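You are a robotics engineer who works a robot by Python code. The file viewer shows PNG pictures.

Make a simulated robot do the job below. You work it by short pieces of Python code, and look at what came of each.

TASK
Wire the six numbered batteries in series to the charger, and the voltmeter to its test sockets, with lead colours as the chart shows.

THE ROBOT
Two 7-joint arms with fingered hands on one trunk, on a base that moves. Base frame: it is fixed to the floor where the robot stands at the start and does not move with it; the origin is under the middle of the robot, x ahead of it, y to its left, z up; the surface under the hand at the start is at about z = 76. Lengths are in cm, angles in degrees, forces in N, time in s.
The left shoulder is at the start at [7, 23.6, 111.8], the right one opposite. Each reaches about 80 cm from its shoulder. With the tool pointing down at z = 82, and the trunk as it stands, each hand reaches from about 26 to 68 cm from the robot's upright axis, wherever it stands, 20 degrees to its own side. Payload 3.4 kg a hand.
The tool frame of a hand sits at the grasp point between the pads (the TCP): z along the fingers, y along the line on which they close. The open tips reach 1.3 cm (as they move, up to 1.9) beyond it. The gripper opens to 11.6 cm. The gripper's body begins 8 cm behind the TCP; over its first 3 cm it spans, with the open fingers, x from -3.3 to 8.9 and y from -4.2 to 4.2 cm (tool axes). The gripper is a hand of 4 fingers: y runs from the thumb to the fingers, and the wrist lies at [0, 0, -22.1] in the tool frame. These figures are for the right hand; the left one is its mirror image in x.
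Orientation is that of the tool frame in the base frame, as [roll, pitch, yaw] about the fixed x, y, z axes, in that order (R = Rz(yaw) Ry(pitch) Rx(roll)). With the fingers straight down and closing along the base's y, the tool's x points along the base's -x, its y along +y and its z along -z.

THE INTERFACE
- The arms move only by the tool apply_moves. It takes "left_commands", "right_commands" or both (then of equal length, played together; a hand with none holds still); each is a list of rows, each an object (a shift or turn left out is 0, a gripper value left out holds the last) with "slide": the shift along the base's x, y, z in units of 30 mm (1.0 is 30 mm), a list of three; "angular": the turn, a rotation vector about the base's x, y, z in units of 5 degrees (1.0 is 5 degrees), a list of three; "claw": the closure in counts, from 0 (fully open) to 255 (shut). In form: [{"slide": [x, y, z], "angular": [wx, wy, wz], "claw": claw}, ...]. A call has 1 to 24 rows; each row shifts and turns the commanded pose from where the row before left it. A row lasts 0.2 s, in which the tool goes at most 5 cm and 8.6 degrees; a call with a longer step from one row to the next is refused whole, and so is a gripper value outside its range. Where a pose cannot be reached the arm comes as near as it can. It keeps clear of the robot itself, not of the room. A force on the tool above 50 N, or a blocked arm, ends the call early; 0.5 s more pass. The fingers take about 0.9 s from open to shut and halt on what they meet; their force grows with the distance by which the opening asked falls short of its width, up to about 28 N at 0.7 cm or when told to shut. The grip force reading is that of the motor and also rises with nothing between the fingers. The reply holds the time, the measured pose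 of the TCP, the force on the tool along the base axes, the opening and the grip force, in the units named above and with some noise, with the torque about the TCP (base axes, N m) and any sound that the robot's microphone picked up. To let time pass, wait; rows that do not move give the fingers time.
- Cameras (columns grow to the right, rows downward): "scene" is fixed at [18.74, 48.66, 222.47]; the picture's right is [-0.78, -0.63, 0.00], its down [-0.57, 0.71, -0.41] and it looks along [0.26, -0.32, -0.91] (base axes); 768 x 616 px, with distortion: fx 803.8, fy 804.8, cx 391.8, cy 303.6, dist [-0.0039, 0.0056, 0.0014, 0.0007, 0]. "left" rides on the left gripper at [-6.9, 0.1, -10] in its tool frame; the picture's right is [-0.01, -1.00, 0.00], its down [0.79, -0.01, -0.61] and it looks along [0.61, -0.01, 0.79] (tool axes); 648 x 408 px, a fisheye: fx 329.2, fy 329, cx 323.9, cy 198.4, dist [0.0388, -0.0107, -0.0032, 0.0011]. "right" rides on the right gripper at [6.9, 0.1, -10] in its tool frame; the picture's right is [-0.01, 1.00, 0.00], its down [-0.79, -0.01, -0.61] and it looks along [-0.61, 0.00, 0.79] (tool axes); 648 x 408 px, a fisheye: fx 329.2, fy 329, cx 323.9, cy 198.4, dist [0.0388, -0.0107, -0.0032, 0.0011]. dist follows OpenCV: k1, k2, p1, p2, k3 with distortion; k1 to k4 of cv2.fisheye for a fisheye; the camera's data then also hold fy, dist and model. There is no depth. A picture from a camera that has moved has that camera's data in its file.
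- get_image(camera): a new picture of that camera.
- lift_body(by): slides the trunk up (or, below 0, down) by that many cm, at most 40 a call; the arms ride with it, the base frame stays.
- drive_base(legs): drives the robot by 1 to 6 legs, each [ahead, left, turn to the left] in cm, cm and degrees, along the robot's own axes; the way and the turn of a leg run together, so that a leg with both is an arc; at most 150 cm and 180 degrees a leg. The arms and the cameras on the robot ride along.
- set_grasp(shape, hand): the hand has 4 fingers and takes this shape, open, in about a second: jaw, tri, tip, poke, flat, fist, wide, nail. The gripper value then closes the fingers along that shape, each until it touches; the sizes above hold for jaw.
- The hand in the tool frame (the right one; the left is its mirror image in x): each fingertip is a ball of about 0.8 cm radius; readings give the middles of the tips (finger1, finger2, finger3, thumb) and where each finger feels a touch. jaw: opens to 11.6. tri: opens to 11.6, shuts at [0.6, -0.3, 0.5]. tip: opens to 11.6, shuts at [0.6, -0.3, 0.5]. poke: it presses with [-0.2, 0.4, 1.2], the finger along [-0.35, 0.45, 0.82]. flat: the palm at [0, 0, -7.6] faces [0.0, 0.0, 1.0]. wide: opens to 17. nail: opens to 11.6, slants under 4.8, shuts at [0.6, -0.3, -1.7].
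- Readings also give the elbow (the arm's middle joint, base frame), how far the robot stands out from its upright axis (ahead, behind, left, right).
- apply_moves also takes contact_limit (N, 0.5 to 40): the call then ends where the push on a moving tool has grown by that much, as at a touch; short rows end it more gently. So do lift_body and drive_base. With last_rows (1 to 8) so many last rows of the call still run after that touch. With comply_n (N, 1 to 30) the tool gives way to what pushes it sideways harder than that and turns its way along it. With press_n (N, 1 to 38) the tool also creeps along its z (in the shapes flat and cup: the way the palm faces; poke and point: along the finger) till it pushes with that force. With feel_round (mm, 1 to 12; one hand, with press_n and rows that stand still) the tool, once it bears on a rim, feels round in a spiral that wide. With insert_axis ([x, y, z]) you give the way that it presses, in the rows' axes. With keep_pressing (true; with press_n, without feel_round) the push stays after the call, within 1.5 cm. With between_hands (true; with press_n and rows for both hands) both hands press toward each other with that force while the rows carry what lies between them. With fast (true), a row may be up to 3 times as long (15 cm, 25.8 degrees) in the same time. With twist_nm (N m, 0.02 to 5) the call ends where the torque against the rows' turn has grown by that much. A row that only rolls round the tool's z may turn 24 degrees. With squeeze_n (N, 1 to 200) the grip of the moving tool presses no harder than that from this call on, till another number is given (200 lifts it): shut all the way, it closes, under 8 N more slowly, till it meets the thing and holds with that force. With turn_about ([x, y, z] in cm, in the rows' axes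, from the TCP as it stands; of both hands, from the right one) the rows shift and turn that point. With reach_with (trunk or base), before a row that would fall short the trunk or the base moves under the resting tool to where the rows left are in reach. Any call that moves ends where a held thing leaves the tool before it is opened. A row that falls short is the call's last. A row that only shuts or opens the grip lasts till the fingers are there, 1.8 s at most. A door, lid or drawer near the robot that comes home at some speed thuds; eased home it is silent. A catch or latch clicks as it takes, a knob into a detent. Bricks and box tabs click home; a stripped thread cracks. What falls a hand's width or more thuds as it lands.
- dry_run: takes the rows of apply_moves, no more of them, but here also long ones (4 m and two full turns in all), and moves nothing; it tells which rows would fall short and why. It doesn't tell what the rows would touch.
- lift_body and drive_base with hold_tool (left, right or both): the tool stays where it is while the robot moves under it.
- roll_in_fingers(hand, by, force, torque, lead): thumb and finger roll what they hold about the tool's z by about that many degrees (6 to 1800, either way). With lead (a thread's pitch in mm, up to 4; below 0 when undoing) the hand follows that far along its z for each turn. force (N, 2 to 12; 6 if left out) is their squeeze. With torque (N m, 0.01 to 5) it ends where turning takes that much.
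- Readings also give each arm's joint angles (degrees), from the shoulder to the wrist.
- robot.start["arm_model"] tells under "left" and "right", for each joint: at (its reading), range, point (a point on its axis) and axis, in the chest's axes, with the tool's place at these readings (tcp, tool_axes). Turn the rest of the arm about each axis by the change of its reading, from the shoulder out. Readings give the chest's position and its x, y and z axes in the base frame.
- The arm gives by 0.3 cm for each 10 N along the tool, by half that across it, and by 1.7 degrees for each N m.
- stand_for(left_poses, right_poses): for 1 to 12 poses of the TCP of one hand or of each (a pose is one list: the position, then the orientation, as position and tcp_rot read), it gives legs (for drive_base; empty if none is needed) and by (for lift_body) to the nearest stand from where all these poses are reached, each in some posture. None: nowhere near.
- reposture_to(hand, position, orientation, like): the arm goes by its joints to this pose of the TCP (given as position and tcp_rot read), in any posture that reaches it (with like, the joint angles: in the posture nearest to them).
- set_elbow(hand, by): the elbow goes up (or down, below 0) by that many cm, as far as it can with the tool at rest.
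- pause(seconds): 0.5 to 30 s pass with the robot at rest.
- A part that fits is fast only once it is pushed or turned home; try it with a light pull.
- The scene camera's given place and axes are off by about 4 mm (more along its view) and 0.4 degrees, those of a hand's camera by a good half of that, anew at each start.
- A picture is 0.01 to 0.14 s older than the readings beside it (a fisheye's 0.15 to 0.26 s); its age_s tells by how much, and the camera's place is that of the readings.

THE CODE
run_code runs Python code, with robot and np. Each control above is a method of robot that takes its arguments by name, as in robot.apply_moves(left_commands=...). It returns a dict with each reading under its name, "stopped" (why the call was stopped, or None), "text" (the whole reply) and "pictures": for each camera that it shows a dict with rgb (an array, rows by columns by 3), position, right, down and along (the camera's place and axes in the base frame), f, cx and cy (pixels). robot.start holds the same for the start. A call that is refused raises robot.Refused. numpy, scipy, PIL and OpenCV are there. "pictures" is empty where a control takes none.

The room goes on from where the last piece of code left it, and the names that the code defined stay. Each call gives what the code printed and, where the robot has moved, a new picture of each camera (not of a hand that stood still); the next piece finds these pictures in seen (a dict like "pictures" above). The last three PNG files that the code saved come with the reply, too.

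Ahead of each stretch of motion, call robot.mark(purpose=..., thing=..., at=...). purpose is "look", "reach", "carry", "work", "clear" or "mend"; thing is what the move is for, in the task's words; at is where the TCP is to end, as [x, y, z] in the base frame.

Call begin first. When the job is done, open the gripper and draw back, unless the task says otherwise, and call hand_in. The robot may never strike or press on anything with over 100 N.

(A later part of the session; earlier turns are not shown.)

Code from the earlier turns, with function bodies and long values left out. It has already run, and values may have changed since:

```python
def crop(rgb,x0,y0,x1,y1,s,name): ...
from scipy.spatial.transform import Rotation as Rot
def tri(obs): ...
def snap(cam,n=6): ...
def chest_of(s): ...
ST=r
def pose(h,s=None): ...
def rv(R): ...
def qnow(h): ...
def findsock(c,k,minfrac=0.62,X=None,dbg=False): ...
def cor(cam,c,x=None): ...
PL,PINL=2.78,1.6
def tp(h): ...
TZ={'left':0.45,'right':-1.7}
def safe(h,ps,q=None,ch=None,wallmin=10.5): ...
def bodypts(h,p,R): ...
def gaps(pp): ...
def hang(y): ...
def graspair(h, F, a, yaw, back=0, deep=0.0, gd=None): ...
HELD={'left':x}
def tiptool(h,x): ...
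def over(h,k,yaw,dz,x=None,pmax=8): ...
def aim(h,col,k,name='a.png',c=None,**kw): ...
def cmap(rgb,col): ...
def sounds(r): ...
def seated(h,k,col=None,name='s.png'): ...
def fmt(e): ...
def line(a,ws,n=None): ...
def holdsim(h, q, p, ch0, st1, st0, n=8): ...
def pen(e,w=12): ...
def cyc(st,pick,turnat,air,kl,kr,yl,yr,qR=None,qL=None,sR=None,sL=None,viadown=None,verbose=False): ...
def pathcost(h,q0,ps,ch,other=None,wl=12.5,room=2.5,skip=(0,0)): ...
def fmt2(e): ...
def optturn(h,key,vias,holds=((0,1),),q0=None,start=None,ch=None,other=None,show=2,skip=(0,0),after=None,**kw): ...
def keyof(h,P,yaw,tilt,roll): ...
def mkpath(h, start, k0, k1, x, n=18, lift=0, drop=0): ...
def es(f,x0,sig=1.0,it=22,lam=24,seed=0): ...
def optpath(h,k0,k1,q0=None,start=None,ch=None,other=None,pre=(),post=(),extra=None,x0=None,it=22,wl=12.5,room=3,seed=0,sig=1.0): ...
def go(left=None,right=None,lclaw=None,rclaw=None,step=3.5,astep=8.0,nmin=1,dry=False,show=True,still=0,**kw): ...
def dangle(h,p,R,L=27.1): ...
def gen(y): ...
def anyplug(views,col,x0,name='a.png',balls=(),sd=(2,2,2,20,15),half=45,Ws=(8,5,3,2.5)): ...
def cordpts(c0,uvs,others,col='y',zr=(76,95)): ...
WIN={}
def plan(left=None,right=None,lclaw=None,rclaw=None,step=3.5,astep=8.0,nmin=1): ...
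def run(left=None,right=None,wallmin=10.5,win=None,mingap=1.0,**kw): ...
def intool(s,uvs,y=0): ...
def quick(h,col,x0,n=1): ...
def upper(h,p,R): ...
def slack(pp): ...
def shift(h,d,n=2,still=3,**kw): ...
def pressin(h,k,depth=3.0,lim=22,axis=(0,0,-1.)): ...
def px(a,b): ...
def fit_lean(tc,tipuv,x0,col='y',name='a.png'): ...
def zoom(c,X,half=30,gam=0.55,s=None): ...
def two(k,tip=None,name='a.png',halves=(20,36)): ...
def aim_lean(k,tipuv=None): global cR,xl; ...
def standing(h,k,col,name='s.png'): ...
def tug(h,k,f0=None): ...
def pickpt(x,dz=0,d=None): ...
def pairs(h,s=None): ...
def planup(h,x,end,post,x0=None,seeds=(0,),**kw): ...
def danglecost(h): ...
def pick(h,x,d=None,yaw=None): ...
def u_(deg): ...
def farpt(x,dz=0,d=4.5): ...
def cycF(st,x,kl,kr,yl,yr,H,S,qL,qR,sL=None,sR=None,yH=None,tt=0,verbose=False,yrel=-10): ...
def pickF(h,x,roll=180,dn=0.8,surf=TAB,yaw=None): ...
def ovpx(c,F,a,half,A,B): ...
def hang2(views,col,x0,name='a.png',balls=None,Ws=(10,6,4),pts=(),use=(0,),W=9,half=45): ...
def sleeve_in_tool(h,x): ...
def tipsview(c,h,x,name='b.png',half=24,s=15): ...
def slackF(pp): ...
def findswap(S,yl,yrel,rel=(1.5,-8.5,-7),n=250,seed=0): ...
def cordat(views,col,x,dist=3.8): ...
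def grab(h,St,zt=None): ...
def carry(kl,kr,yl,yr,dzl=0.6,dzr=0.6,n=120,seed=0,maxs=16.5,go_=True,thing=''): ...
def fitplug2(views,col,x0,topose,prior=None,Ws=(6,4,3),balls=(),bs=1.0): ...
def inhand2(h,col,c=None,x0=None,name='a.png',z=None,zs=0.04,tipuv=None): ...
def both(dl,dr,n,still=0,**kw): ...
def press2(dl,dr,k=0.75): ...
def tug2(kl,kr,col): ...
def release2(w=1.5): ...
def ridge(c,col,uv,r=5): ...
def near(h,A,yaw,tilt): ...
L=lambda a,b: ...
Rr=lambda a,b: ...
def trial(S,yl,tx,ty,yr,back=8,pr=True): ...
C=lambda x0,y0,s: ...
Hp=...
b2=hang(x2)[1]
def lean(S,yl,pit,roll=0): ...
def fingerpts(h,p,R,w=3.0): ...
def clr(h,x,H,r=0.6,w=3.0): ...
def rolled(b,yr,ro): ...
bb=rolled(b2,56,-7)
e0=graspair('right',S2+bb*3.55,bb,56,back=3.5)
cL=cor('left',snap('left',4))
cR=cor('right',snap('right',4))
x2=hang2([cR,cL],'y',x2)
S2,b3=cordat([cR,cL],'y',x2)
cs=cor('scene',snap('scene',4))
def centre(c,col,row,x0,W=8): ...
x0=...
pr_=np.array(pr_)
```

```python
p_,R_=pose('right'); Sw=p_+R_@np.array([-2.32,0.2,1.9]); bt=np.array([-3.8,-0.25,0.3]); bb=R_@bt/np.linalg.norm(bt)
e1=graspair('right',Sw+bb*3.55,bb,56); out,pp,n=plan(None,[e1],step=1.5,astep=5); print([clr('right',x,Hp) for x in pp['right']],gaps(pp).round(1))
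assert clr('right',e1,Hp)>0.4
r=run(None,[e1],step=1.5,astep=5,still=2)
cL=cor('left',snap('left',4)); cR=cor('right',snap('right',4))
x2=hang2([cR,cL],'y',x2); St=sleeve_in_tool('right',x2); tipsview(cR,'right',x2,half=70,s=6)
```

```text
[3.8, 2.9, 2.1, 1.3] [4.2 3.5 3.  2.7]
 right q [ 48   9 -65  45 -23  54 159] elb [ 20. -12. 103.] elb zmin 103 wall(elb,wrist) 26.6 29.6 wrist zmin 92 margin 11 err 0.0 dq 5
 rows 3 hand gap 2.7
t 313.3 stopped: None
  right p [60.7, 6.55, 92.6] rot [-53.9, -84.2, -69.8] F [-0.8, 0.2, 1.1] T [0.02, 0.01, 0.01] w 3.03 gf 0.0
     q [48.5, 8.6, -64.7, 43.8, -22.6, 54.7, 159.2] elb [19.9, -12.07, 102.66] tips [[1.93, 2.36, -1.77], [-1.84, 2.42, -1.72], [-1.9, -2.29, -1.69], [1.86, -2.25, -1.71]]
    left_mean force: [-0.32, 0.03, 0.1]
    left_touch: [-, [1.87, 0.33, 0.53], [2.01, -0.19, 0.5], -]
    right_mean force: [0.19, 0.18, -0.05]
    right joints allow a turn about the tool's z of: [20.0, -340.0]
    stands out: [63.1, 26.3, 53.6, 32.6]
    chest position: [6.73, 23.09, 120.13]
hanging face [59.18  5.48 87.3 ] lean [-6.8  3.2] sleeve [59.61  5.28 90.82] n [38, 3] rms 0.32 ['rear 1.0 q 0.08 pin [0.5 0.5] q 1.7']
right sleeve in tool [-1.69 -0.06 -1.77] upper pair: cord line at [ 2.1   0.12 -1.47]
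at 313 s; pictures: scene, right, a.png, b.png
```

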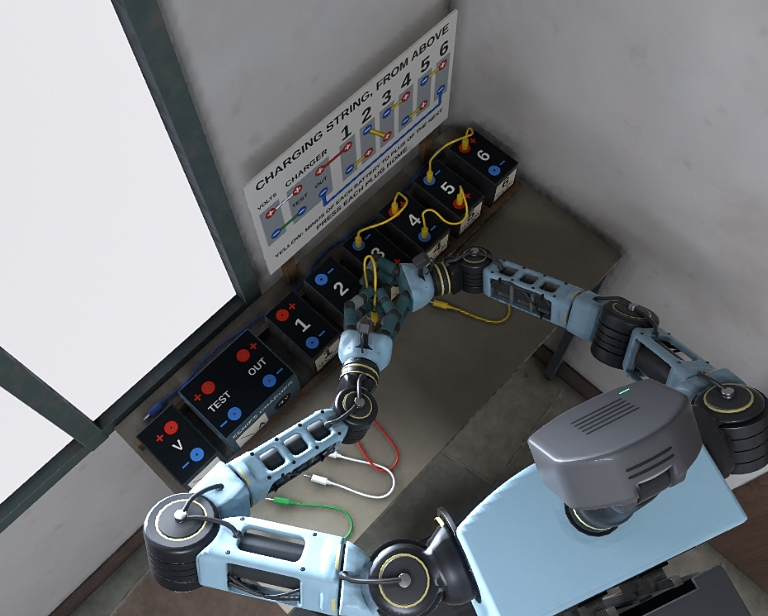

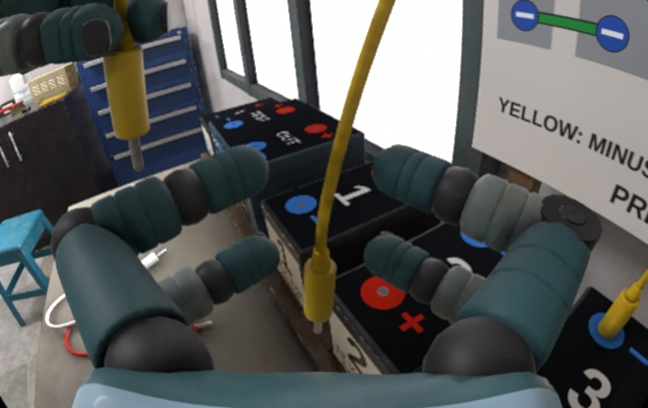

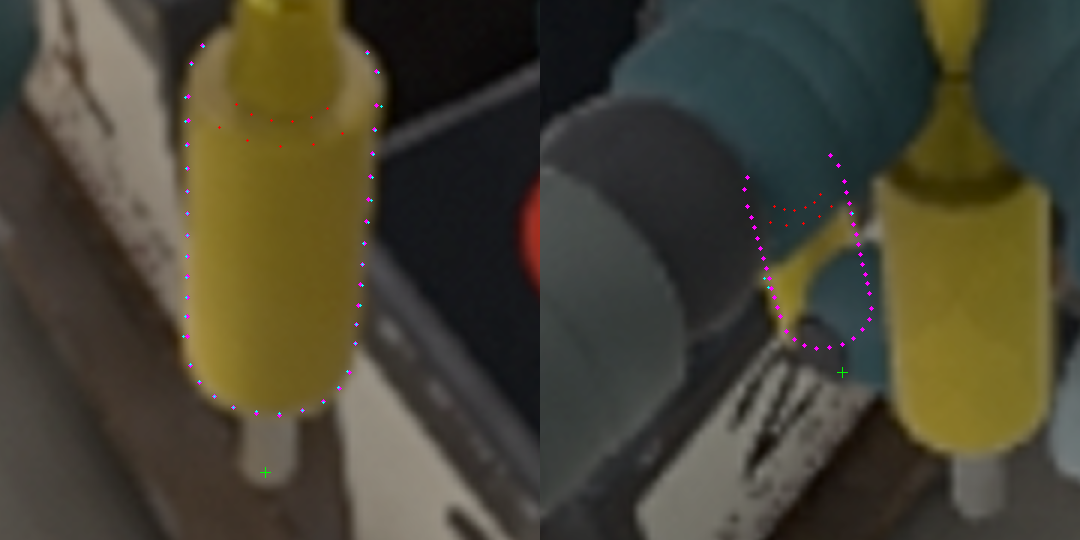

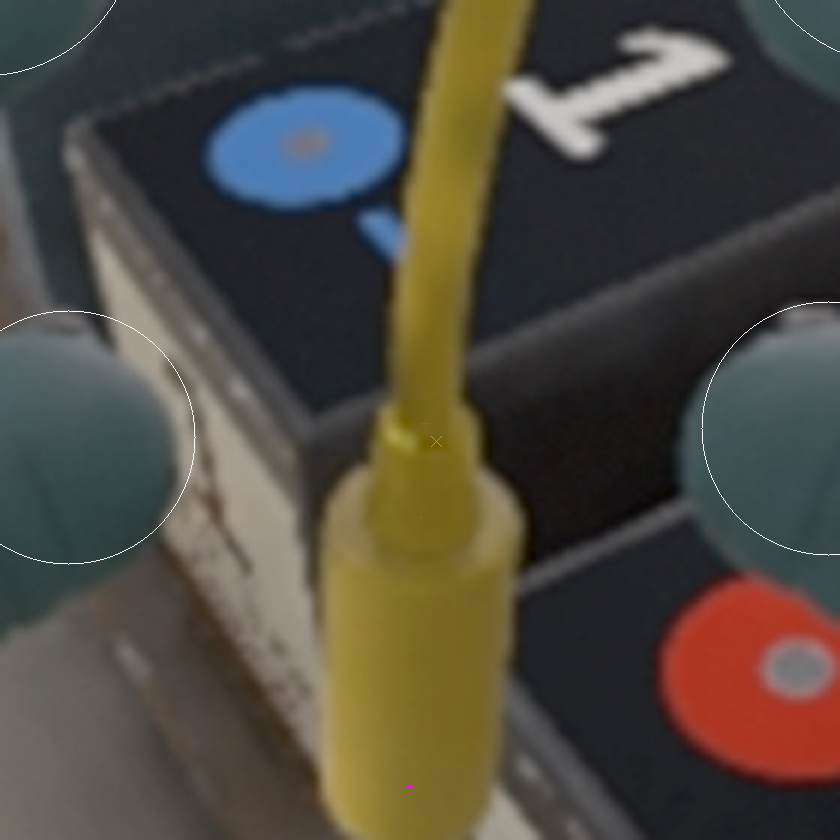

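```python
r=grab('right',[St[0],St[1]+0.1,-1.82])
HELD['right'],tc=inhand2('right','y',x0=[3.5,0,-1.72,0,0]); HELD['left'],tc=inhand2('left','y',x0=HELD['left'])
print(slack({'left':[pose('left')]}),pairs('left'))
```

```text
moved [-0.  -0.1  0.2] (1.64, 1.58) [None, [-2.12, 0.17, -1.59], [-2.09, -0.2, -1.55], None] [[1.87, 0.88, -1.74], [-1.84, 0.91, -1.73], [-1.95, -0.73, -1.67], [1.84, -0.7, -1.62]] []
right in hand: d 3.90 y 0.08 z -1.58 yaw 3.0 pitch -4.3 tip [-7.38  0.37 -1.99] n 33 rms 0.19 bias 0.74 rear shift 3.8 q 0.33 pin off [0.25 1.75] q 2.2
left in hand: d 3.62 y 0.06 z 0.52 yaw -2.4 pitch 0.7 tip [ 7.11 -0.16  0.58] n 31 rms 0.22 bias 0.16 rear shift 1.2 q 0.52 pin off [0.   0.25] q 2.4
[9.65] (1.72, 1.64)
at 316 s; pictures: scene, right
```

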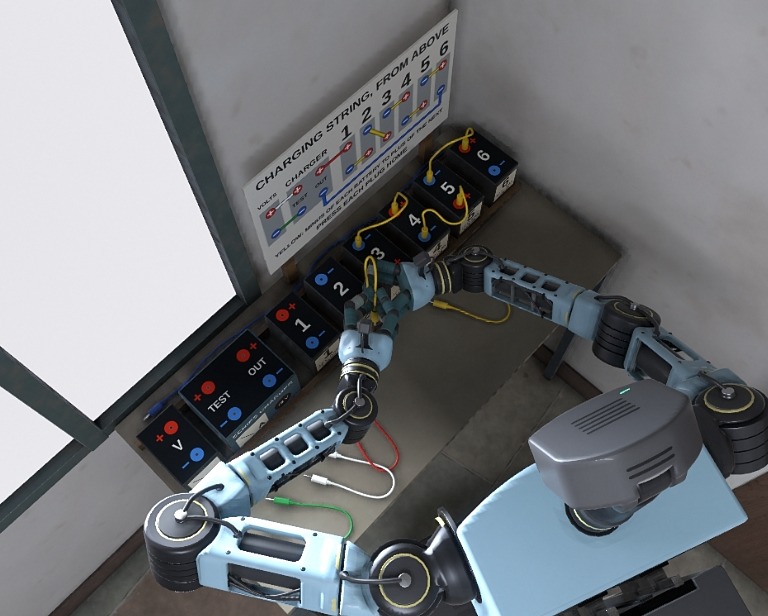

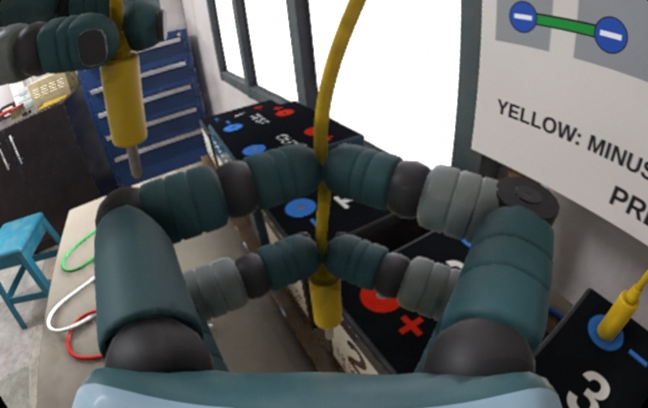

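```python
def heldclr(pp,h,o):
    F,a=tp(h)(HELD[h]); out=[]
    for x,y in zip(pp[h],pp[o]):
        H=np.array([x[0]+x[1]@(F+a*t) for t in np.arange(-3,1.7,0.5)]); A,ra=bodypts(o,*y); out.append(min(clr(o,y,H,w=0.2),round(float((np.linalg.norm(A[:4,None]-H[None],axis=2).min(1)-ra[:4]).min()-0.6),1)))
    return np.array(out)
eL=over('left','2-',-38,0.6); eR=over('right','3+',8,0.6); pR,RR=pose('right'); pL,RL=pose('left')
def mid(R0,R1,t): return Rot.from_rotvec(rv(R1@R0.T)*t).as_matrix()@R0
Wr=[(pR+[-0.6,-3,1.6],mid(RR,eR[1],0.15)),(eR[0]+[-1,1.5,2.2],mid(RR,eR[1],0.7)),(eR[0]+[0,0,1.8],eR[1]),eR]
Wl=[((pL+eL[0])/2+[0,2.5,1.5],mid(RL,eL[1],0.6)),(eL[0]+[0,0,2],eL[1]),eL]; win={'left':(0.2,1)}
WIN.update(win); out,pp,n=plan(Wl,Wr,step=2.5,astep=6); WIN.clear()
print(n,'gap',gaps(pp).round(1),'slack',slack(pp).round(1),'held',heldclr(pp,'left','right'),sep='\n'); print(np.array([x[0]+x[1]@tiptool('right',HELD['right']) for x in pp['right']]).round(1)); safe('left',pp['left']); safe('right',pp['right'])
```

```text
10
gap
[2.4 2.2 2.4 3.2 4.1 4.3 4.2 3.6 3.1 3.3 3.4]
slack
[ 9.6  9.2  9.5  9.4 10.  11.2 11.9 12.1 12.4 13.  13.2]
held
[ 1.3  2.6  3.5  4.8  6.2  7.8  8.8  9.3  9.9 10.6 10.8]
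[[59.7  5.1 85.4]
 [59.2  3.3 86.4]
 [59.2  1.8 87. ]
 [59.7  0.7 87.2]
 [60.2 -0.4 87.4]
 [60.8 -1.5 87.6]
 [61.3 -2.5 87.7]
 [61.8 -3.3 87.7]
 [62.2 -3.7 87.6]
 [62.5 -4.2 87.4]
 [62.6 -4.2 85.6]]
 left q [  72   37 -115   88  -42  -58 -140] elb [ 50.  43. 112.] elb zmin 112 wall(elb,wrist) 87.7 63.8 wrist zmin 93 margin 7 err 0.0 dq 8
 right q [ 21   6 -33  74 -27   8 136] elb [12. -8. 95.] elb zmin 95 wall(elb,wrist) 25.5 30.8 wrist zmin 92 margin 11 err 0.0 dq 11
at 316 s; pictures: none, as the robot has not moved
```

```python
robot.mark(purpose='carry',thing='yellow lead to battery 2 minus and battery 3 plus',at=eL[0].round(1).tolist())
r=run(Wl,Wr,win=win,step=2.3,astep=5.5,still=3)
print(pairs('left'),pairs('right'))
dl,al=aim('left','y','2-','a.png'); dr,ar=aim('right','y','3+','b.png')
```

```text
left q [  72   37 -115   88  -42  -58 -140] elb [ 50.  43. 112.] elb zmin 112 wall(elb,wrist) 87.7 63.8 wrist zmin 93 margin 7 err 0.0 dq 7
 right q [ 21   6 -33  74 -27   8 136] elb [12. -8. 95.] elb zmin 95 wall(elb,wrist) 25.5 30.8 wrist zmin 92 margin 11 err 0.0 dq 11
 rows 11 hand gap 2.2
t 318.8 stopped: None
  left p [70.85, 5.56, 93.1] rot [104.3, 87.3, 66.3] F [1.8, -0.2, -0.1] T [-0.02, -0.02, 0.0] w 0.0 gf 15.1
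     q [71.4, 36.8, -114.4, 88.2, -42.4, -57.6, -140.4] elb [49.74, 43.54, 111.72] tips [[-1.96, 1.03, 0.52], [1.86, 1.02, 0.49], [1.88, -0.7, 0.48], [-1.89, -0.61, 0.6]]
  right p [63.91, -4.03, 92.97] rot [-31.7, -84.9, -140.1] F [-0.1, -0.1, -0.5] T [0.02, -0.02, 0.0] w 0.01 gf 6.8
     q [20.7, 5.4, -33.4, 72.8, -24.5, 9.0, 132.8] elb [11.75, -7.37, 95.62] tips [[1.87, 0.88, -1.74], [-1.84, 0.91, -1.73], [-1.95, -0.73, -1.67], [1.84, -0.7, -1.62]]
    left_mean force: [-0.31, -0.19, -0.27]
    left_touch: [-, [1.95, 0.4, 0.43], [1.98, -0.2, 0.49], -]
    right_mean force: [0.31, -0.19, -0.16]
    right_touch: [-, [-2.04, 0.3, -1.64], [-2.12, -0.22, -1.55], -]
    left joints allow a turn about the tool's z of: [50.0, -360.0]
    right joints allow a turn about the tool's z of: [110.0, -160.0]
    stands out: [67.3, 26.3, 45.5, 31.6]
    chest position: [6.64, 23.1, 120.07]
(1.72, 1.64) (1.64, 1.58)
left in hand: d 3.48 y 0.08 z 0.46 yaw -3.2 pitch -1.8 tip [ 6.97 -0.2   0.3 ] n 31 rms 0.34 bias 0.02 rear shift 2.0 q 0.20 pin off [ 0.  -1.5] q 1.8
tip [70.98  5.52 86.1 ] axis [-0.04  0.02 -1.  ] socket seen (array([71.33,  5.26, 85.02]), 1.2, 0.92) map [71.41  5.29 85.02] => socket-tip [ 0.35 -0.26 -1.08]
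right in hand: d 3.80 y 0.08 z -1.60 yaw 1.9 pitch -4.6 tip [-7.28  0.26 -2.03] n 33 rms 0.16 bias 0.52 rear shift 2.6 q 0.48 pin off [0.5 0.5] q 1.3
tip [62.54 -4.09 85.44] axis [-0.    0.01 -1.  ] socket seen (array([62.59, -4.33, 85.01]), 1.2, 0.89) map [62.6  -4.24 85.01] => socket-tip [ 0.06 -0.24 -0.43]
at 319 s; pictures: scene, right, left, a.png, b.png
```

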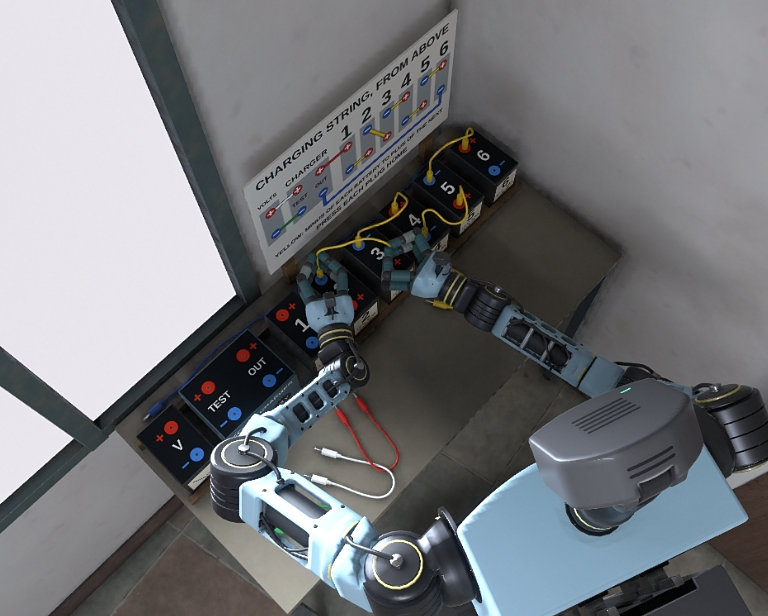

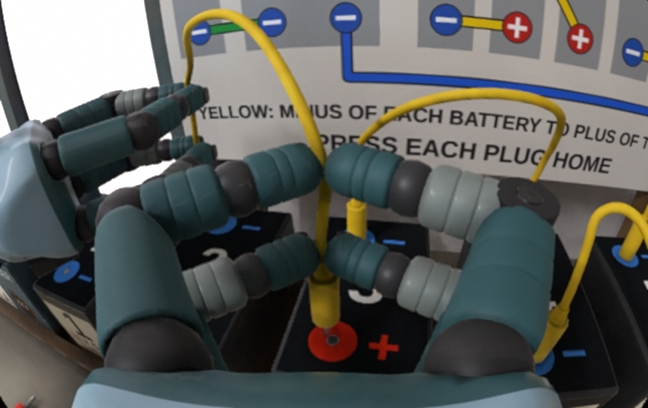

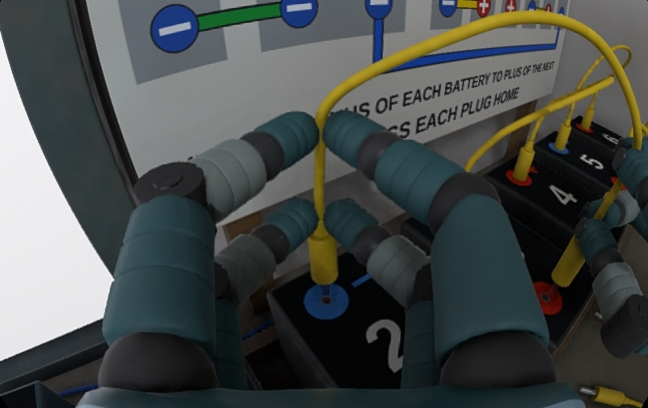

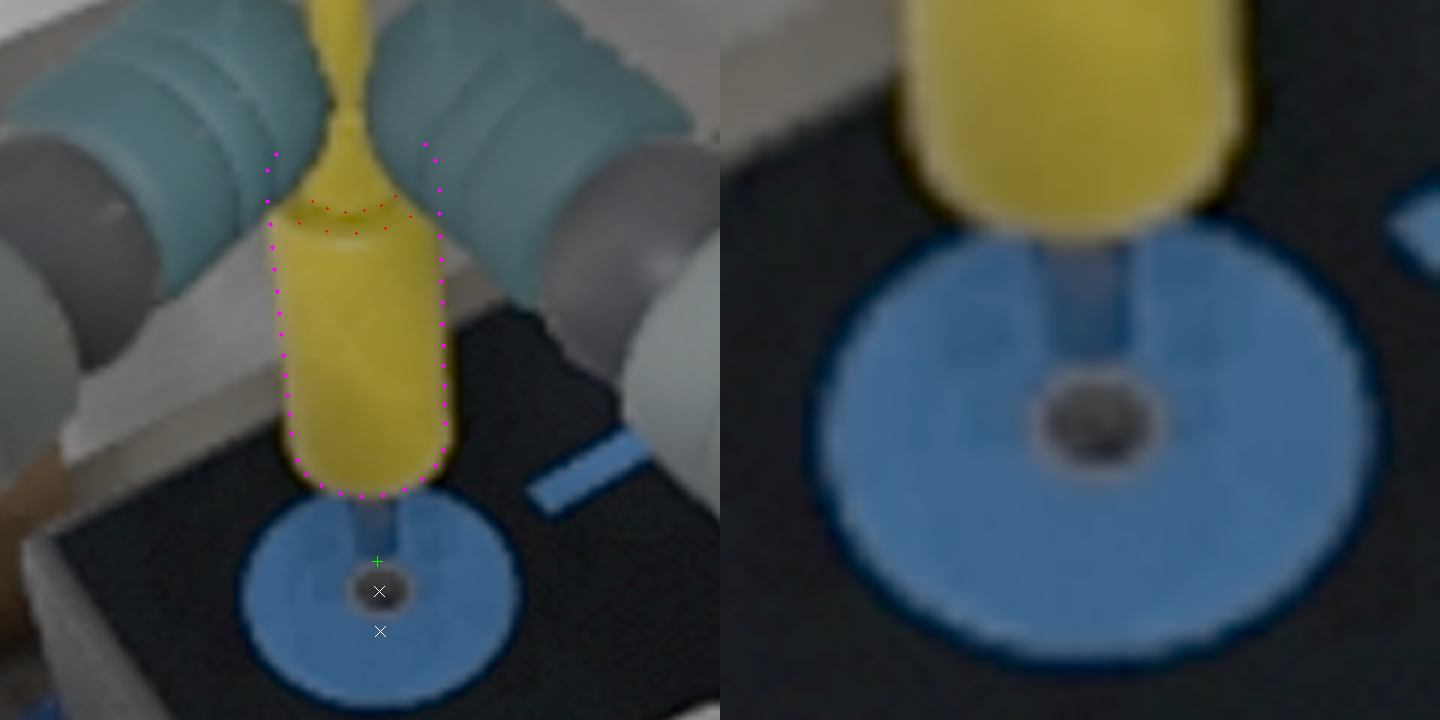

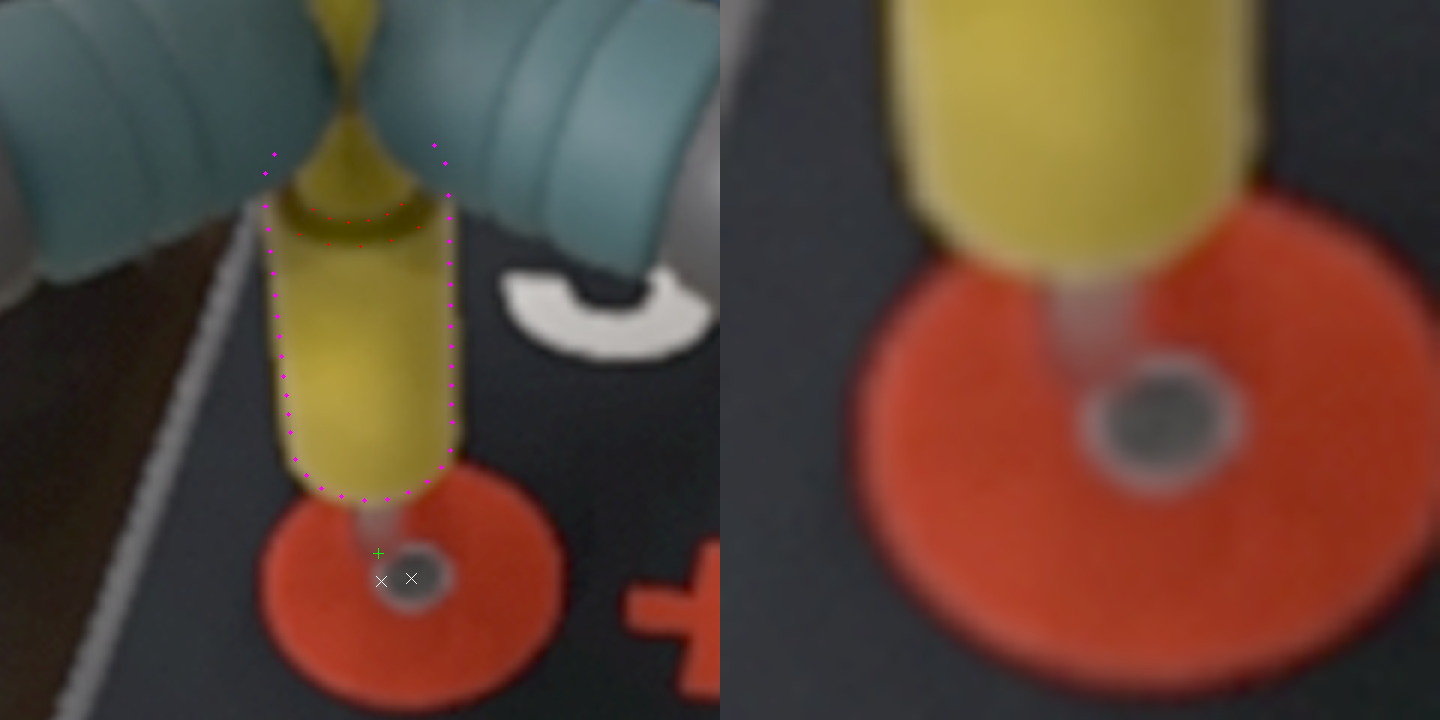

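```python
robot.mark(purpose='work',thing='press the yellow plugs into 2 minus and 3 plus',at=(pose('left')[0]+dl-[0,0,1.6]).round(1).tolist())
r=both(dl+[0,0,0.4],[dr[0],dr[1],0],2,3)
dl,al=aim('left','y','2-','a.png'); dr,ar=aim('right','y','3+','b.png')
cL=cor('left',snap('left',4)); cR=cor('right',snap('right',4)); p_,R_=pose('right'); F,a=tp('right')(HELD['right']); F=p_+R_@F
xs=hang2([cR,cL],'y',[*F,0,0],name='c.png'); F2,a2=hang(xs); print('stereo tip',F2+a2*PINL,a2, findsock(cL,'3+',0.3)[1])
```

```text
left in hand: d 3.45 y 0.07 z 0.43 yaw -3.0 pitch -1.4 tip [ 6.94 -0.19  0.31] n 31 rms 0.33 bias 0.04 rear shift 1.8 q 0.19 pin off [0.75 4.  ] q 1.6
tip [71.41  5.32 85.16] axis [-0.03  0.02 -1.  ] socket seen (array([71.3 ,  5.38, 85.02]), 1.2, 0.86) map [71.41  5.29 85.02] => socket-tip [-0.11  0.06 -0.15]
right in hand: d 3.82 y 0.08 z -1.58 yaw 1.9 pitch -4.6 tip [-7.3   0.26 -2.01] n 33 rms 0.18 bias 0.56 rear shift 3.2 q 0.60 pin off [0. 0.] q 1.4
tip [62.45 -4.34 85.53] axis [-0.    0.01 -1.  ] socket seen (array([62.42, -4.38, 85.01]), 1.2, 0.89) map [62.6  -4.24 85.01] => socket-tip [-0.03 -0.04 -0.51]
hanging face [62.49 -4.35 87.02] lean [-1.4  0.1] sleeve [62.58 -4.35 90.57] n [33, 30] rms 0.48 ['rear -0.4 q 0.57 pin [-0.8 -1.2] q 1.2']
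stereo tip [62.45 -4.34 85.42] [-0.03  0.   -1.  ] [62.57 -4.05 85.01]
at 320 s; pictures: scene, left, a.png, b.png, c.png
```

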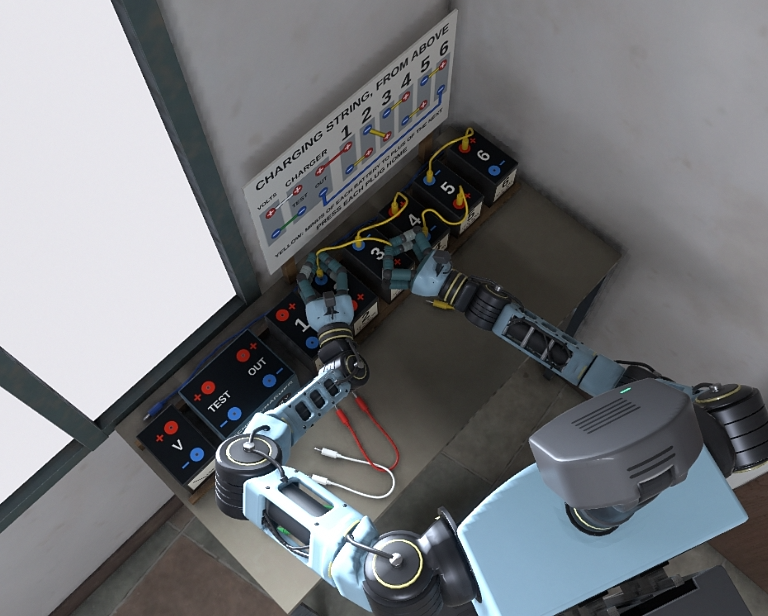

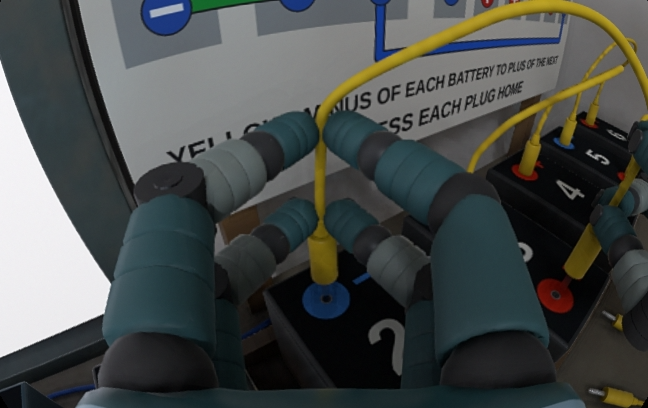

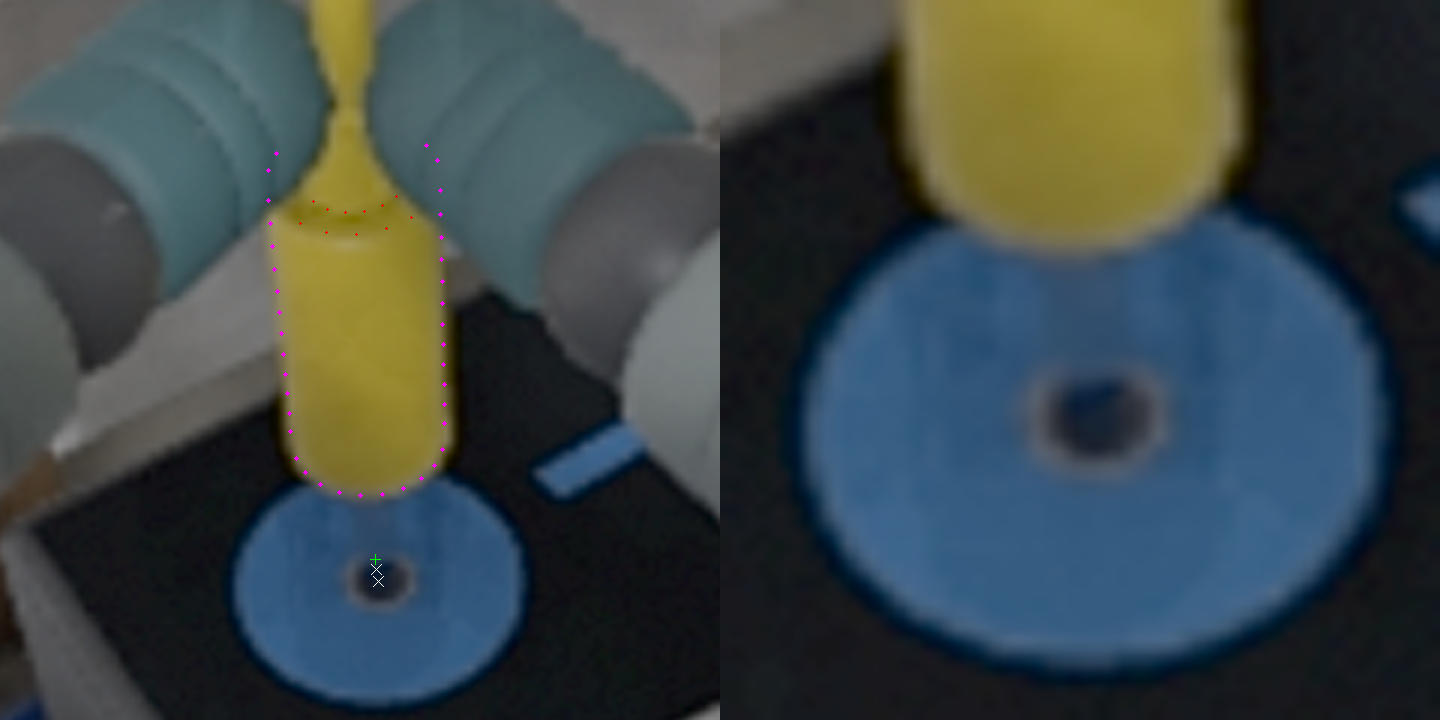

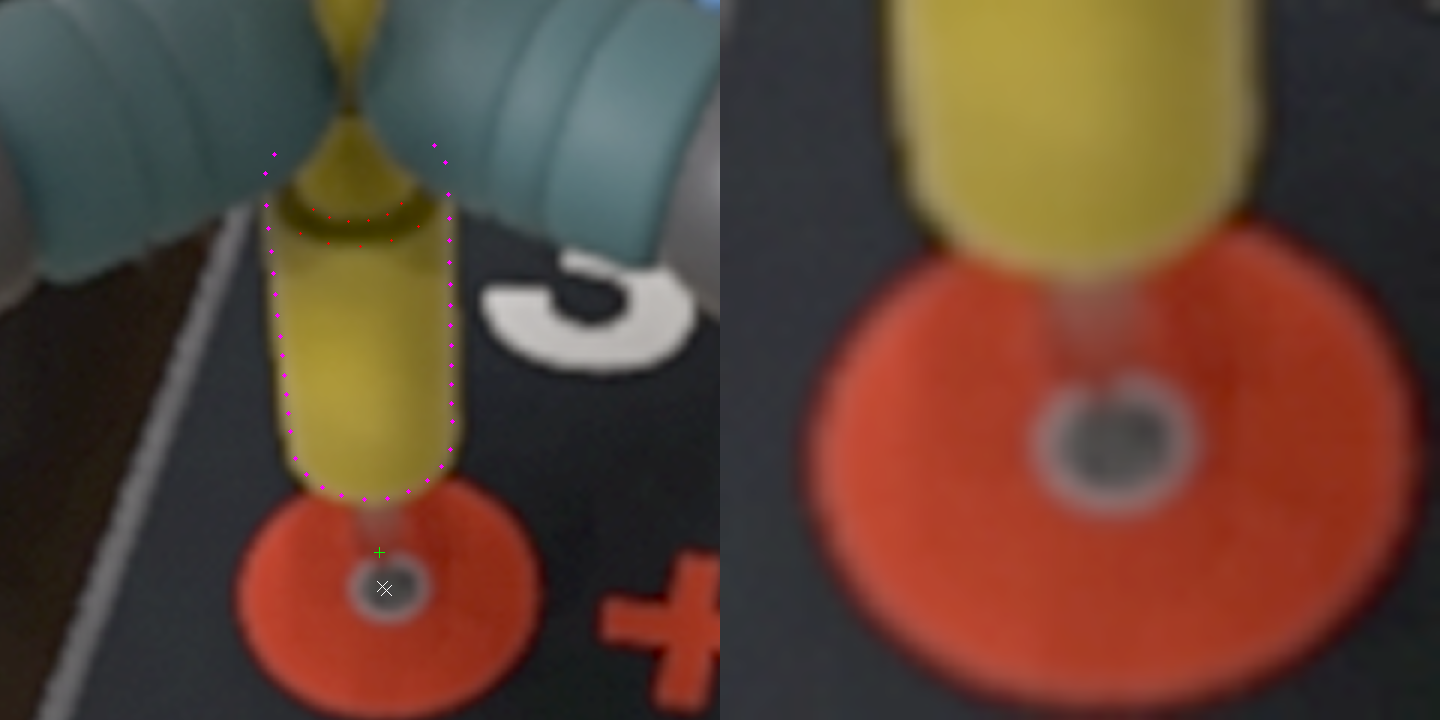

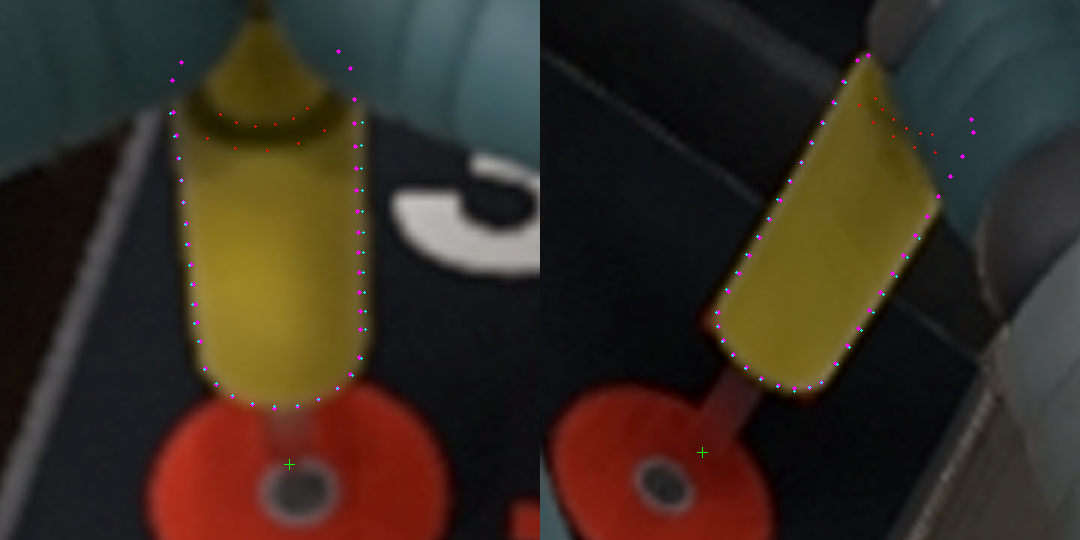

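```python
r=press2(np.array([-0.07,0.04,dl[2]-0.05]),np.array([0.03,-0.03,dr[2]+0.1]))
```

```text
press: z 90.18 90.73 F [-0.5, 0.4, 21.7] [1.8, 0.3, 10.4] ['heard: snap, snap'] None (1.72, 1.77) (1.54, 1.58)
at 322 s; pictures: scene, right, left
```

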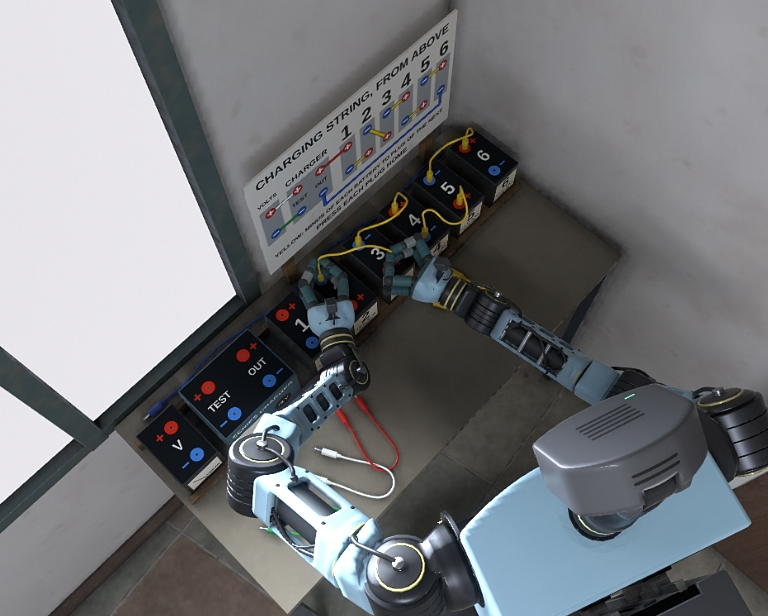

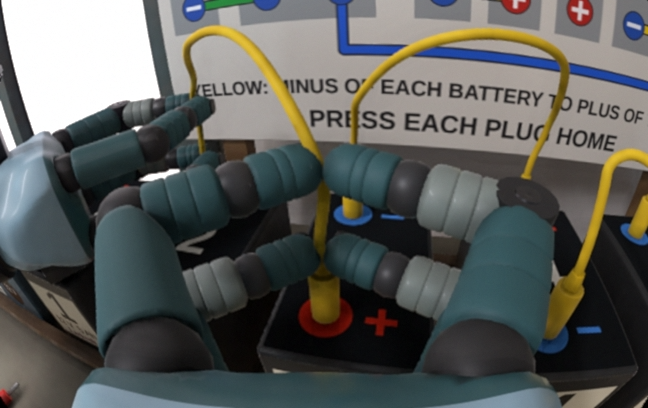

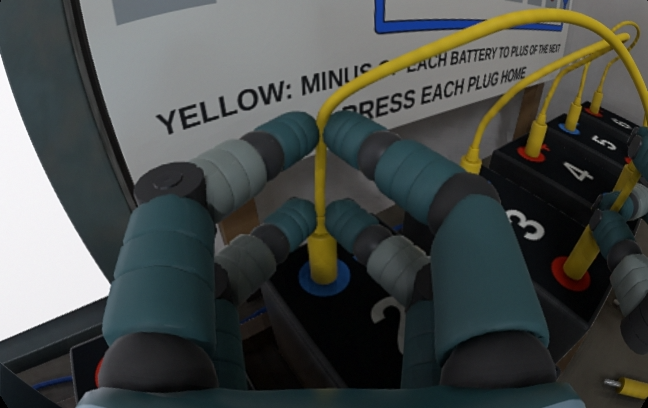

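```python
print(tug2('2-','3+','y'))
```

```text
light pull [-2.4, 0.25, -4.63] [-0.22, 0.51, 2.27] []
2- gap under the plug 0.08 cm n 32
3+ gap under the plug -0.01 cm n 33
(np.float64(0.0843517442387588), np.float64(-0.005148961875732677))
at 324 s; pictures: scene, right, left, s.png, t.png
```

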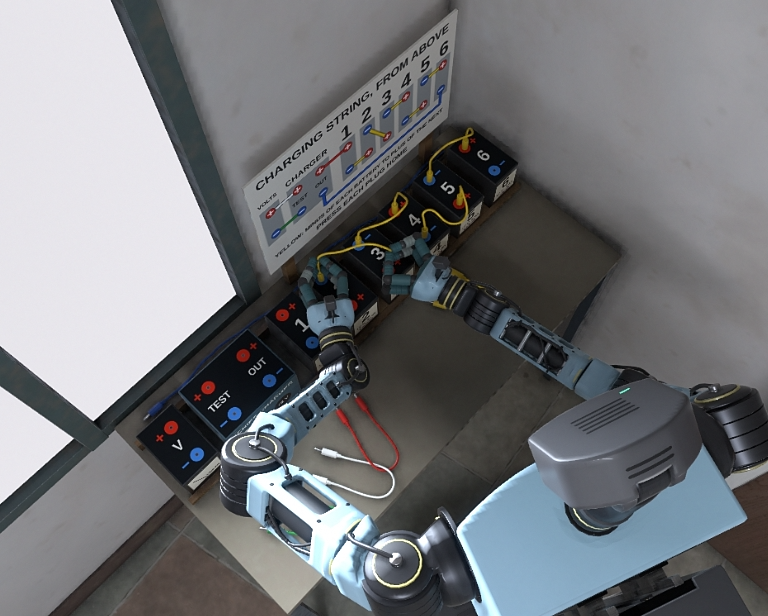

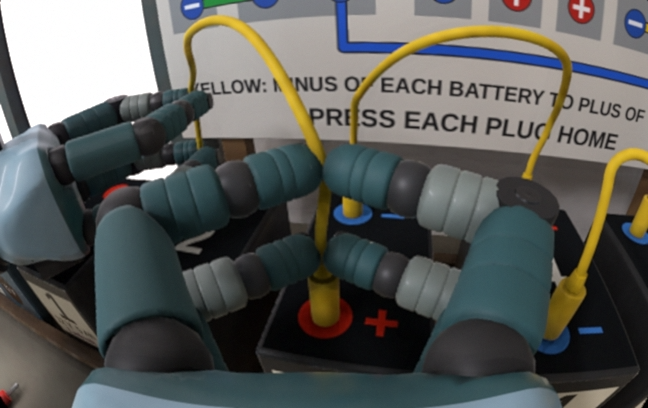

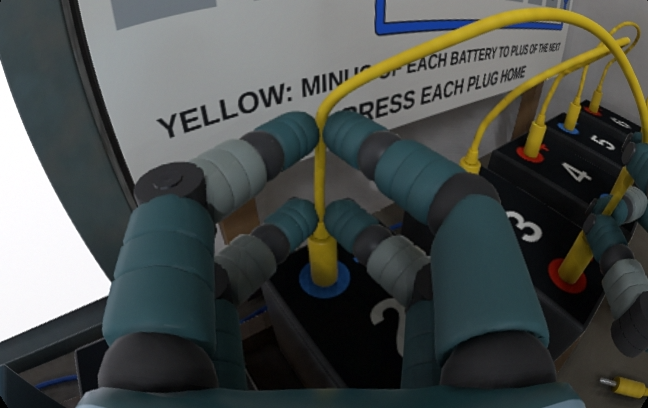

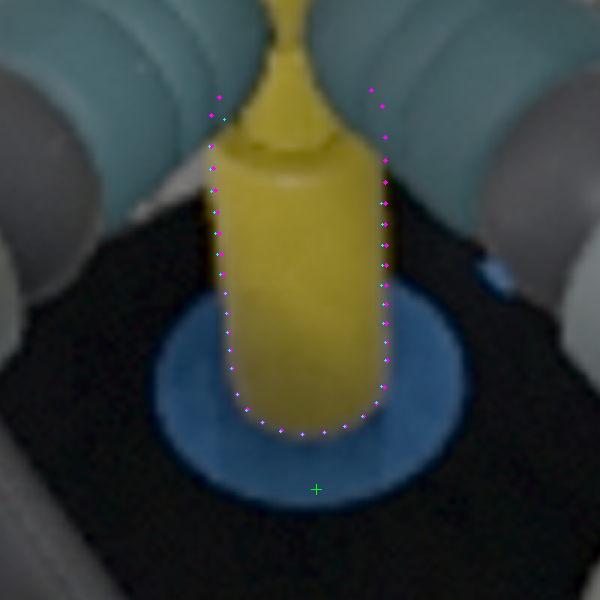

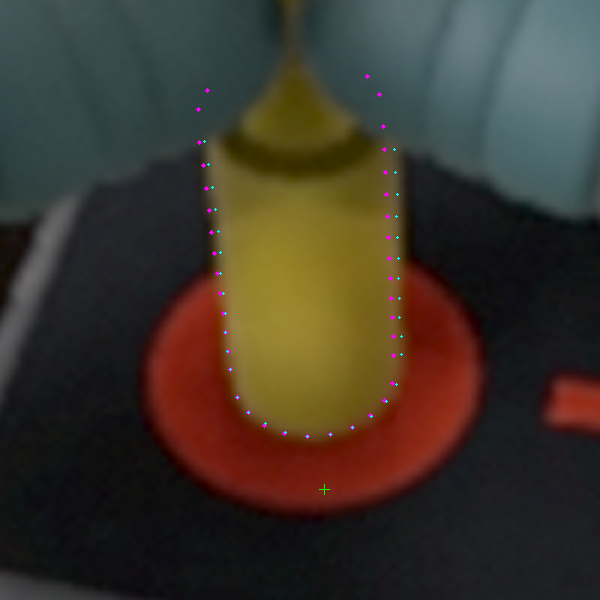

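```python
r=shift('right',[0,0,0.36],2,3); print(r['right_mean force'],r['left_mean force'],sounds(r)); seated('right','3+','y',None) if False else print(seated('right','3+','y','t.png'))
```

```text
[0.35, 0.94, -5.57] [-2.85, 0.29, -7.71] []
3+ gap under the plug -0.02 cm n 34
-0.018536115004731256
at 325 s; pictures: scene, t.png
```

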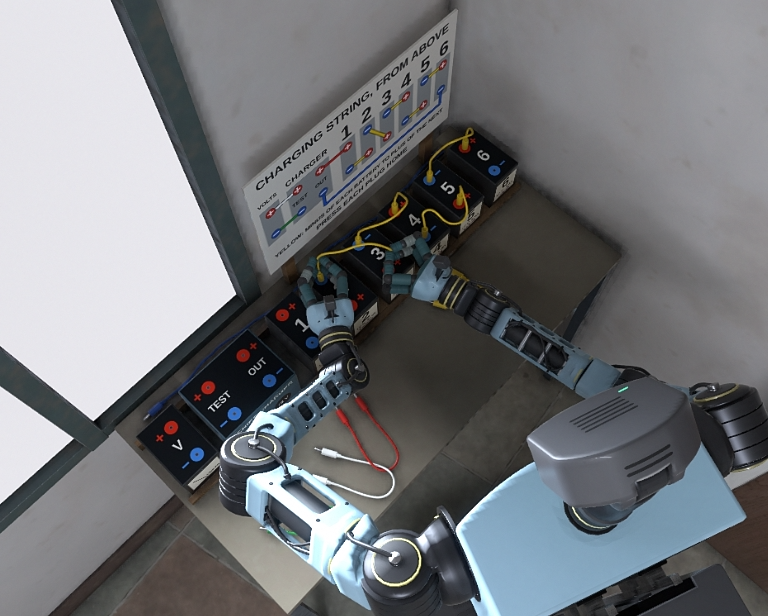

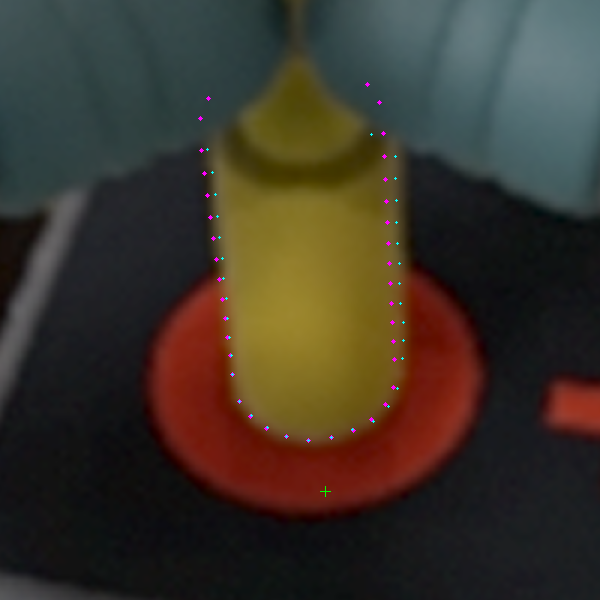

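```python
print(seated('left','2-','y','s.png'))
robot.mark(purpose='clear',thing='yellow lead in 2 minus and 3 plus',at=(pose('left')[0]-9.5*pose('left')[1][:,2]).round(1).tolist())
r=release2(); print(sounds(r))
```

```text
2- gap under the plug 0.10 cm n 33
0.10081993933091891
[]
at 326 s; pictures: scene, right, left, s.png
```

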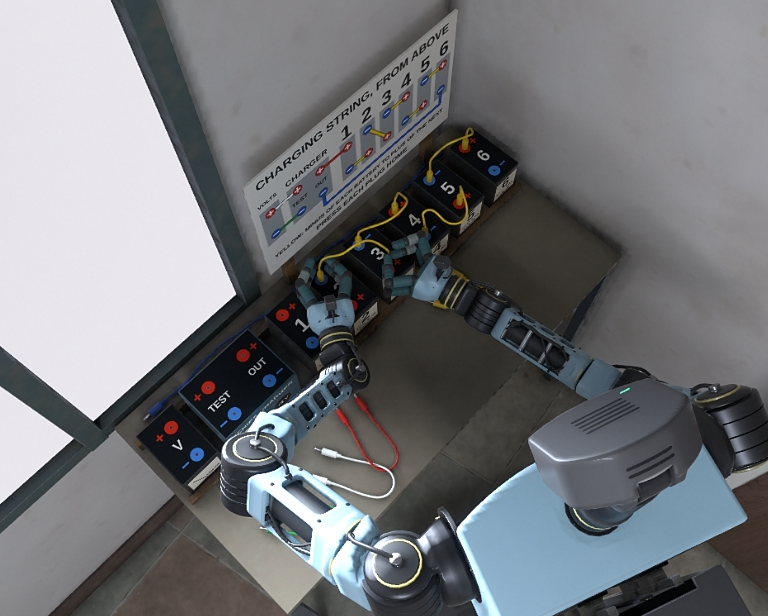

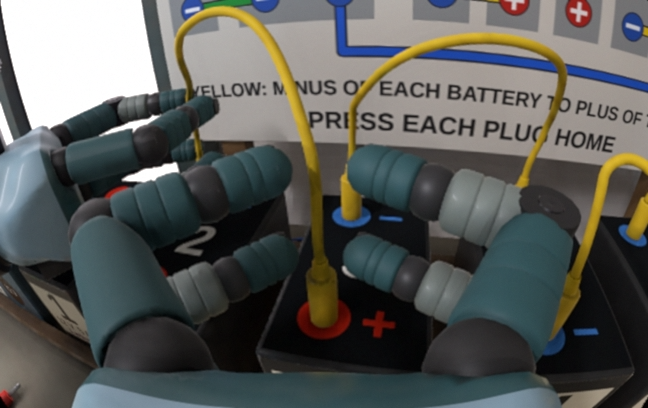

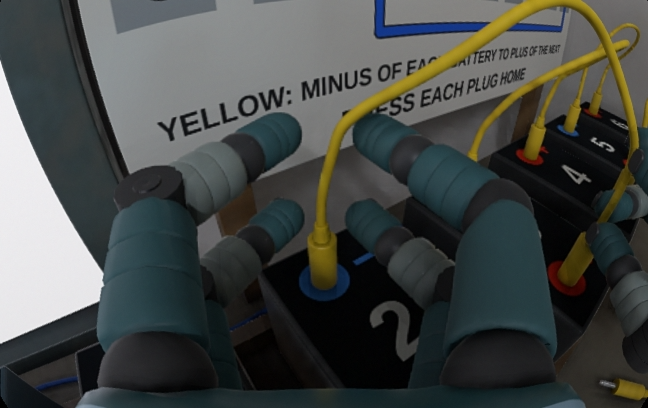

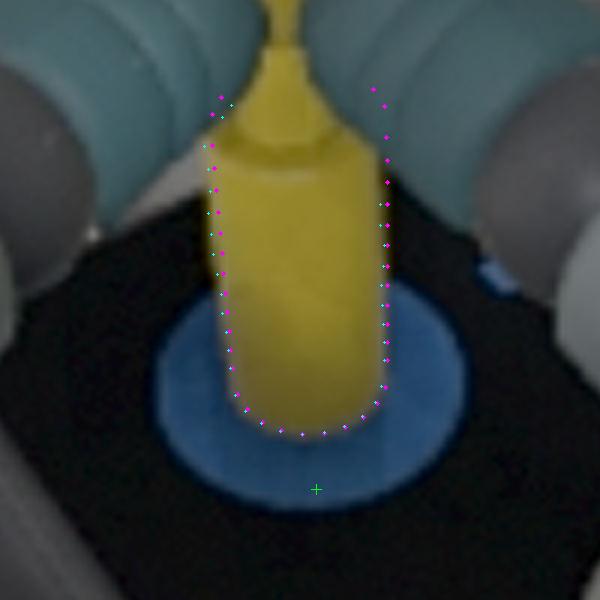

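```python
cs=cor('scene',snap('scene',10)); crop(cs['rgb'],290,370,420,520,8,'a.png')
print(ST['robot x, y, heading'],chest_of(ST)[0],qnow('left'),qnow('right'))
```

```text
[6.24, 23.55, -27.3] [  6.65  23.03 119.92] [  69.6   33.5 -116.    82.6  -44.2  -58.  -136.5] [ 20.4   4.  -31.7  68.8 -23.9  12.6 130.4]
at 326 s; pictures: a.png
```

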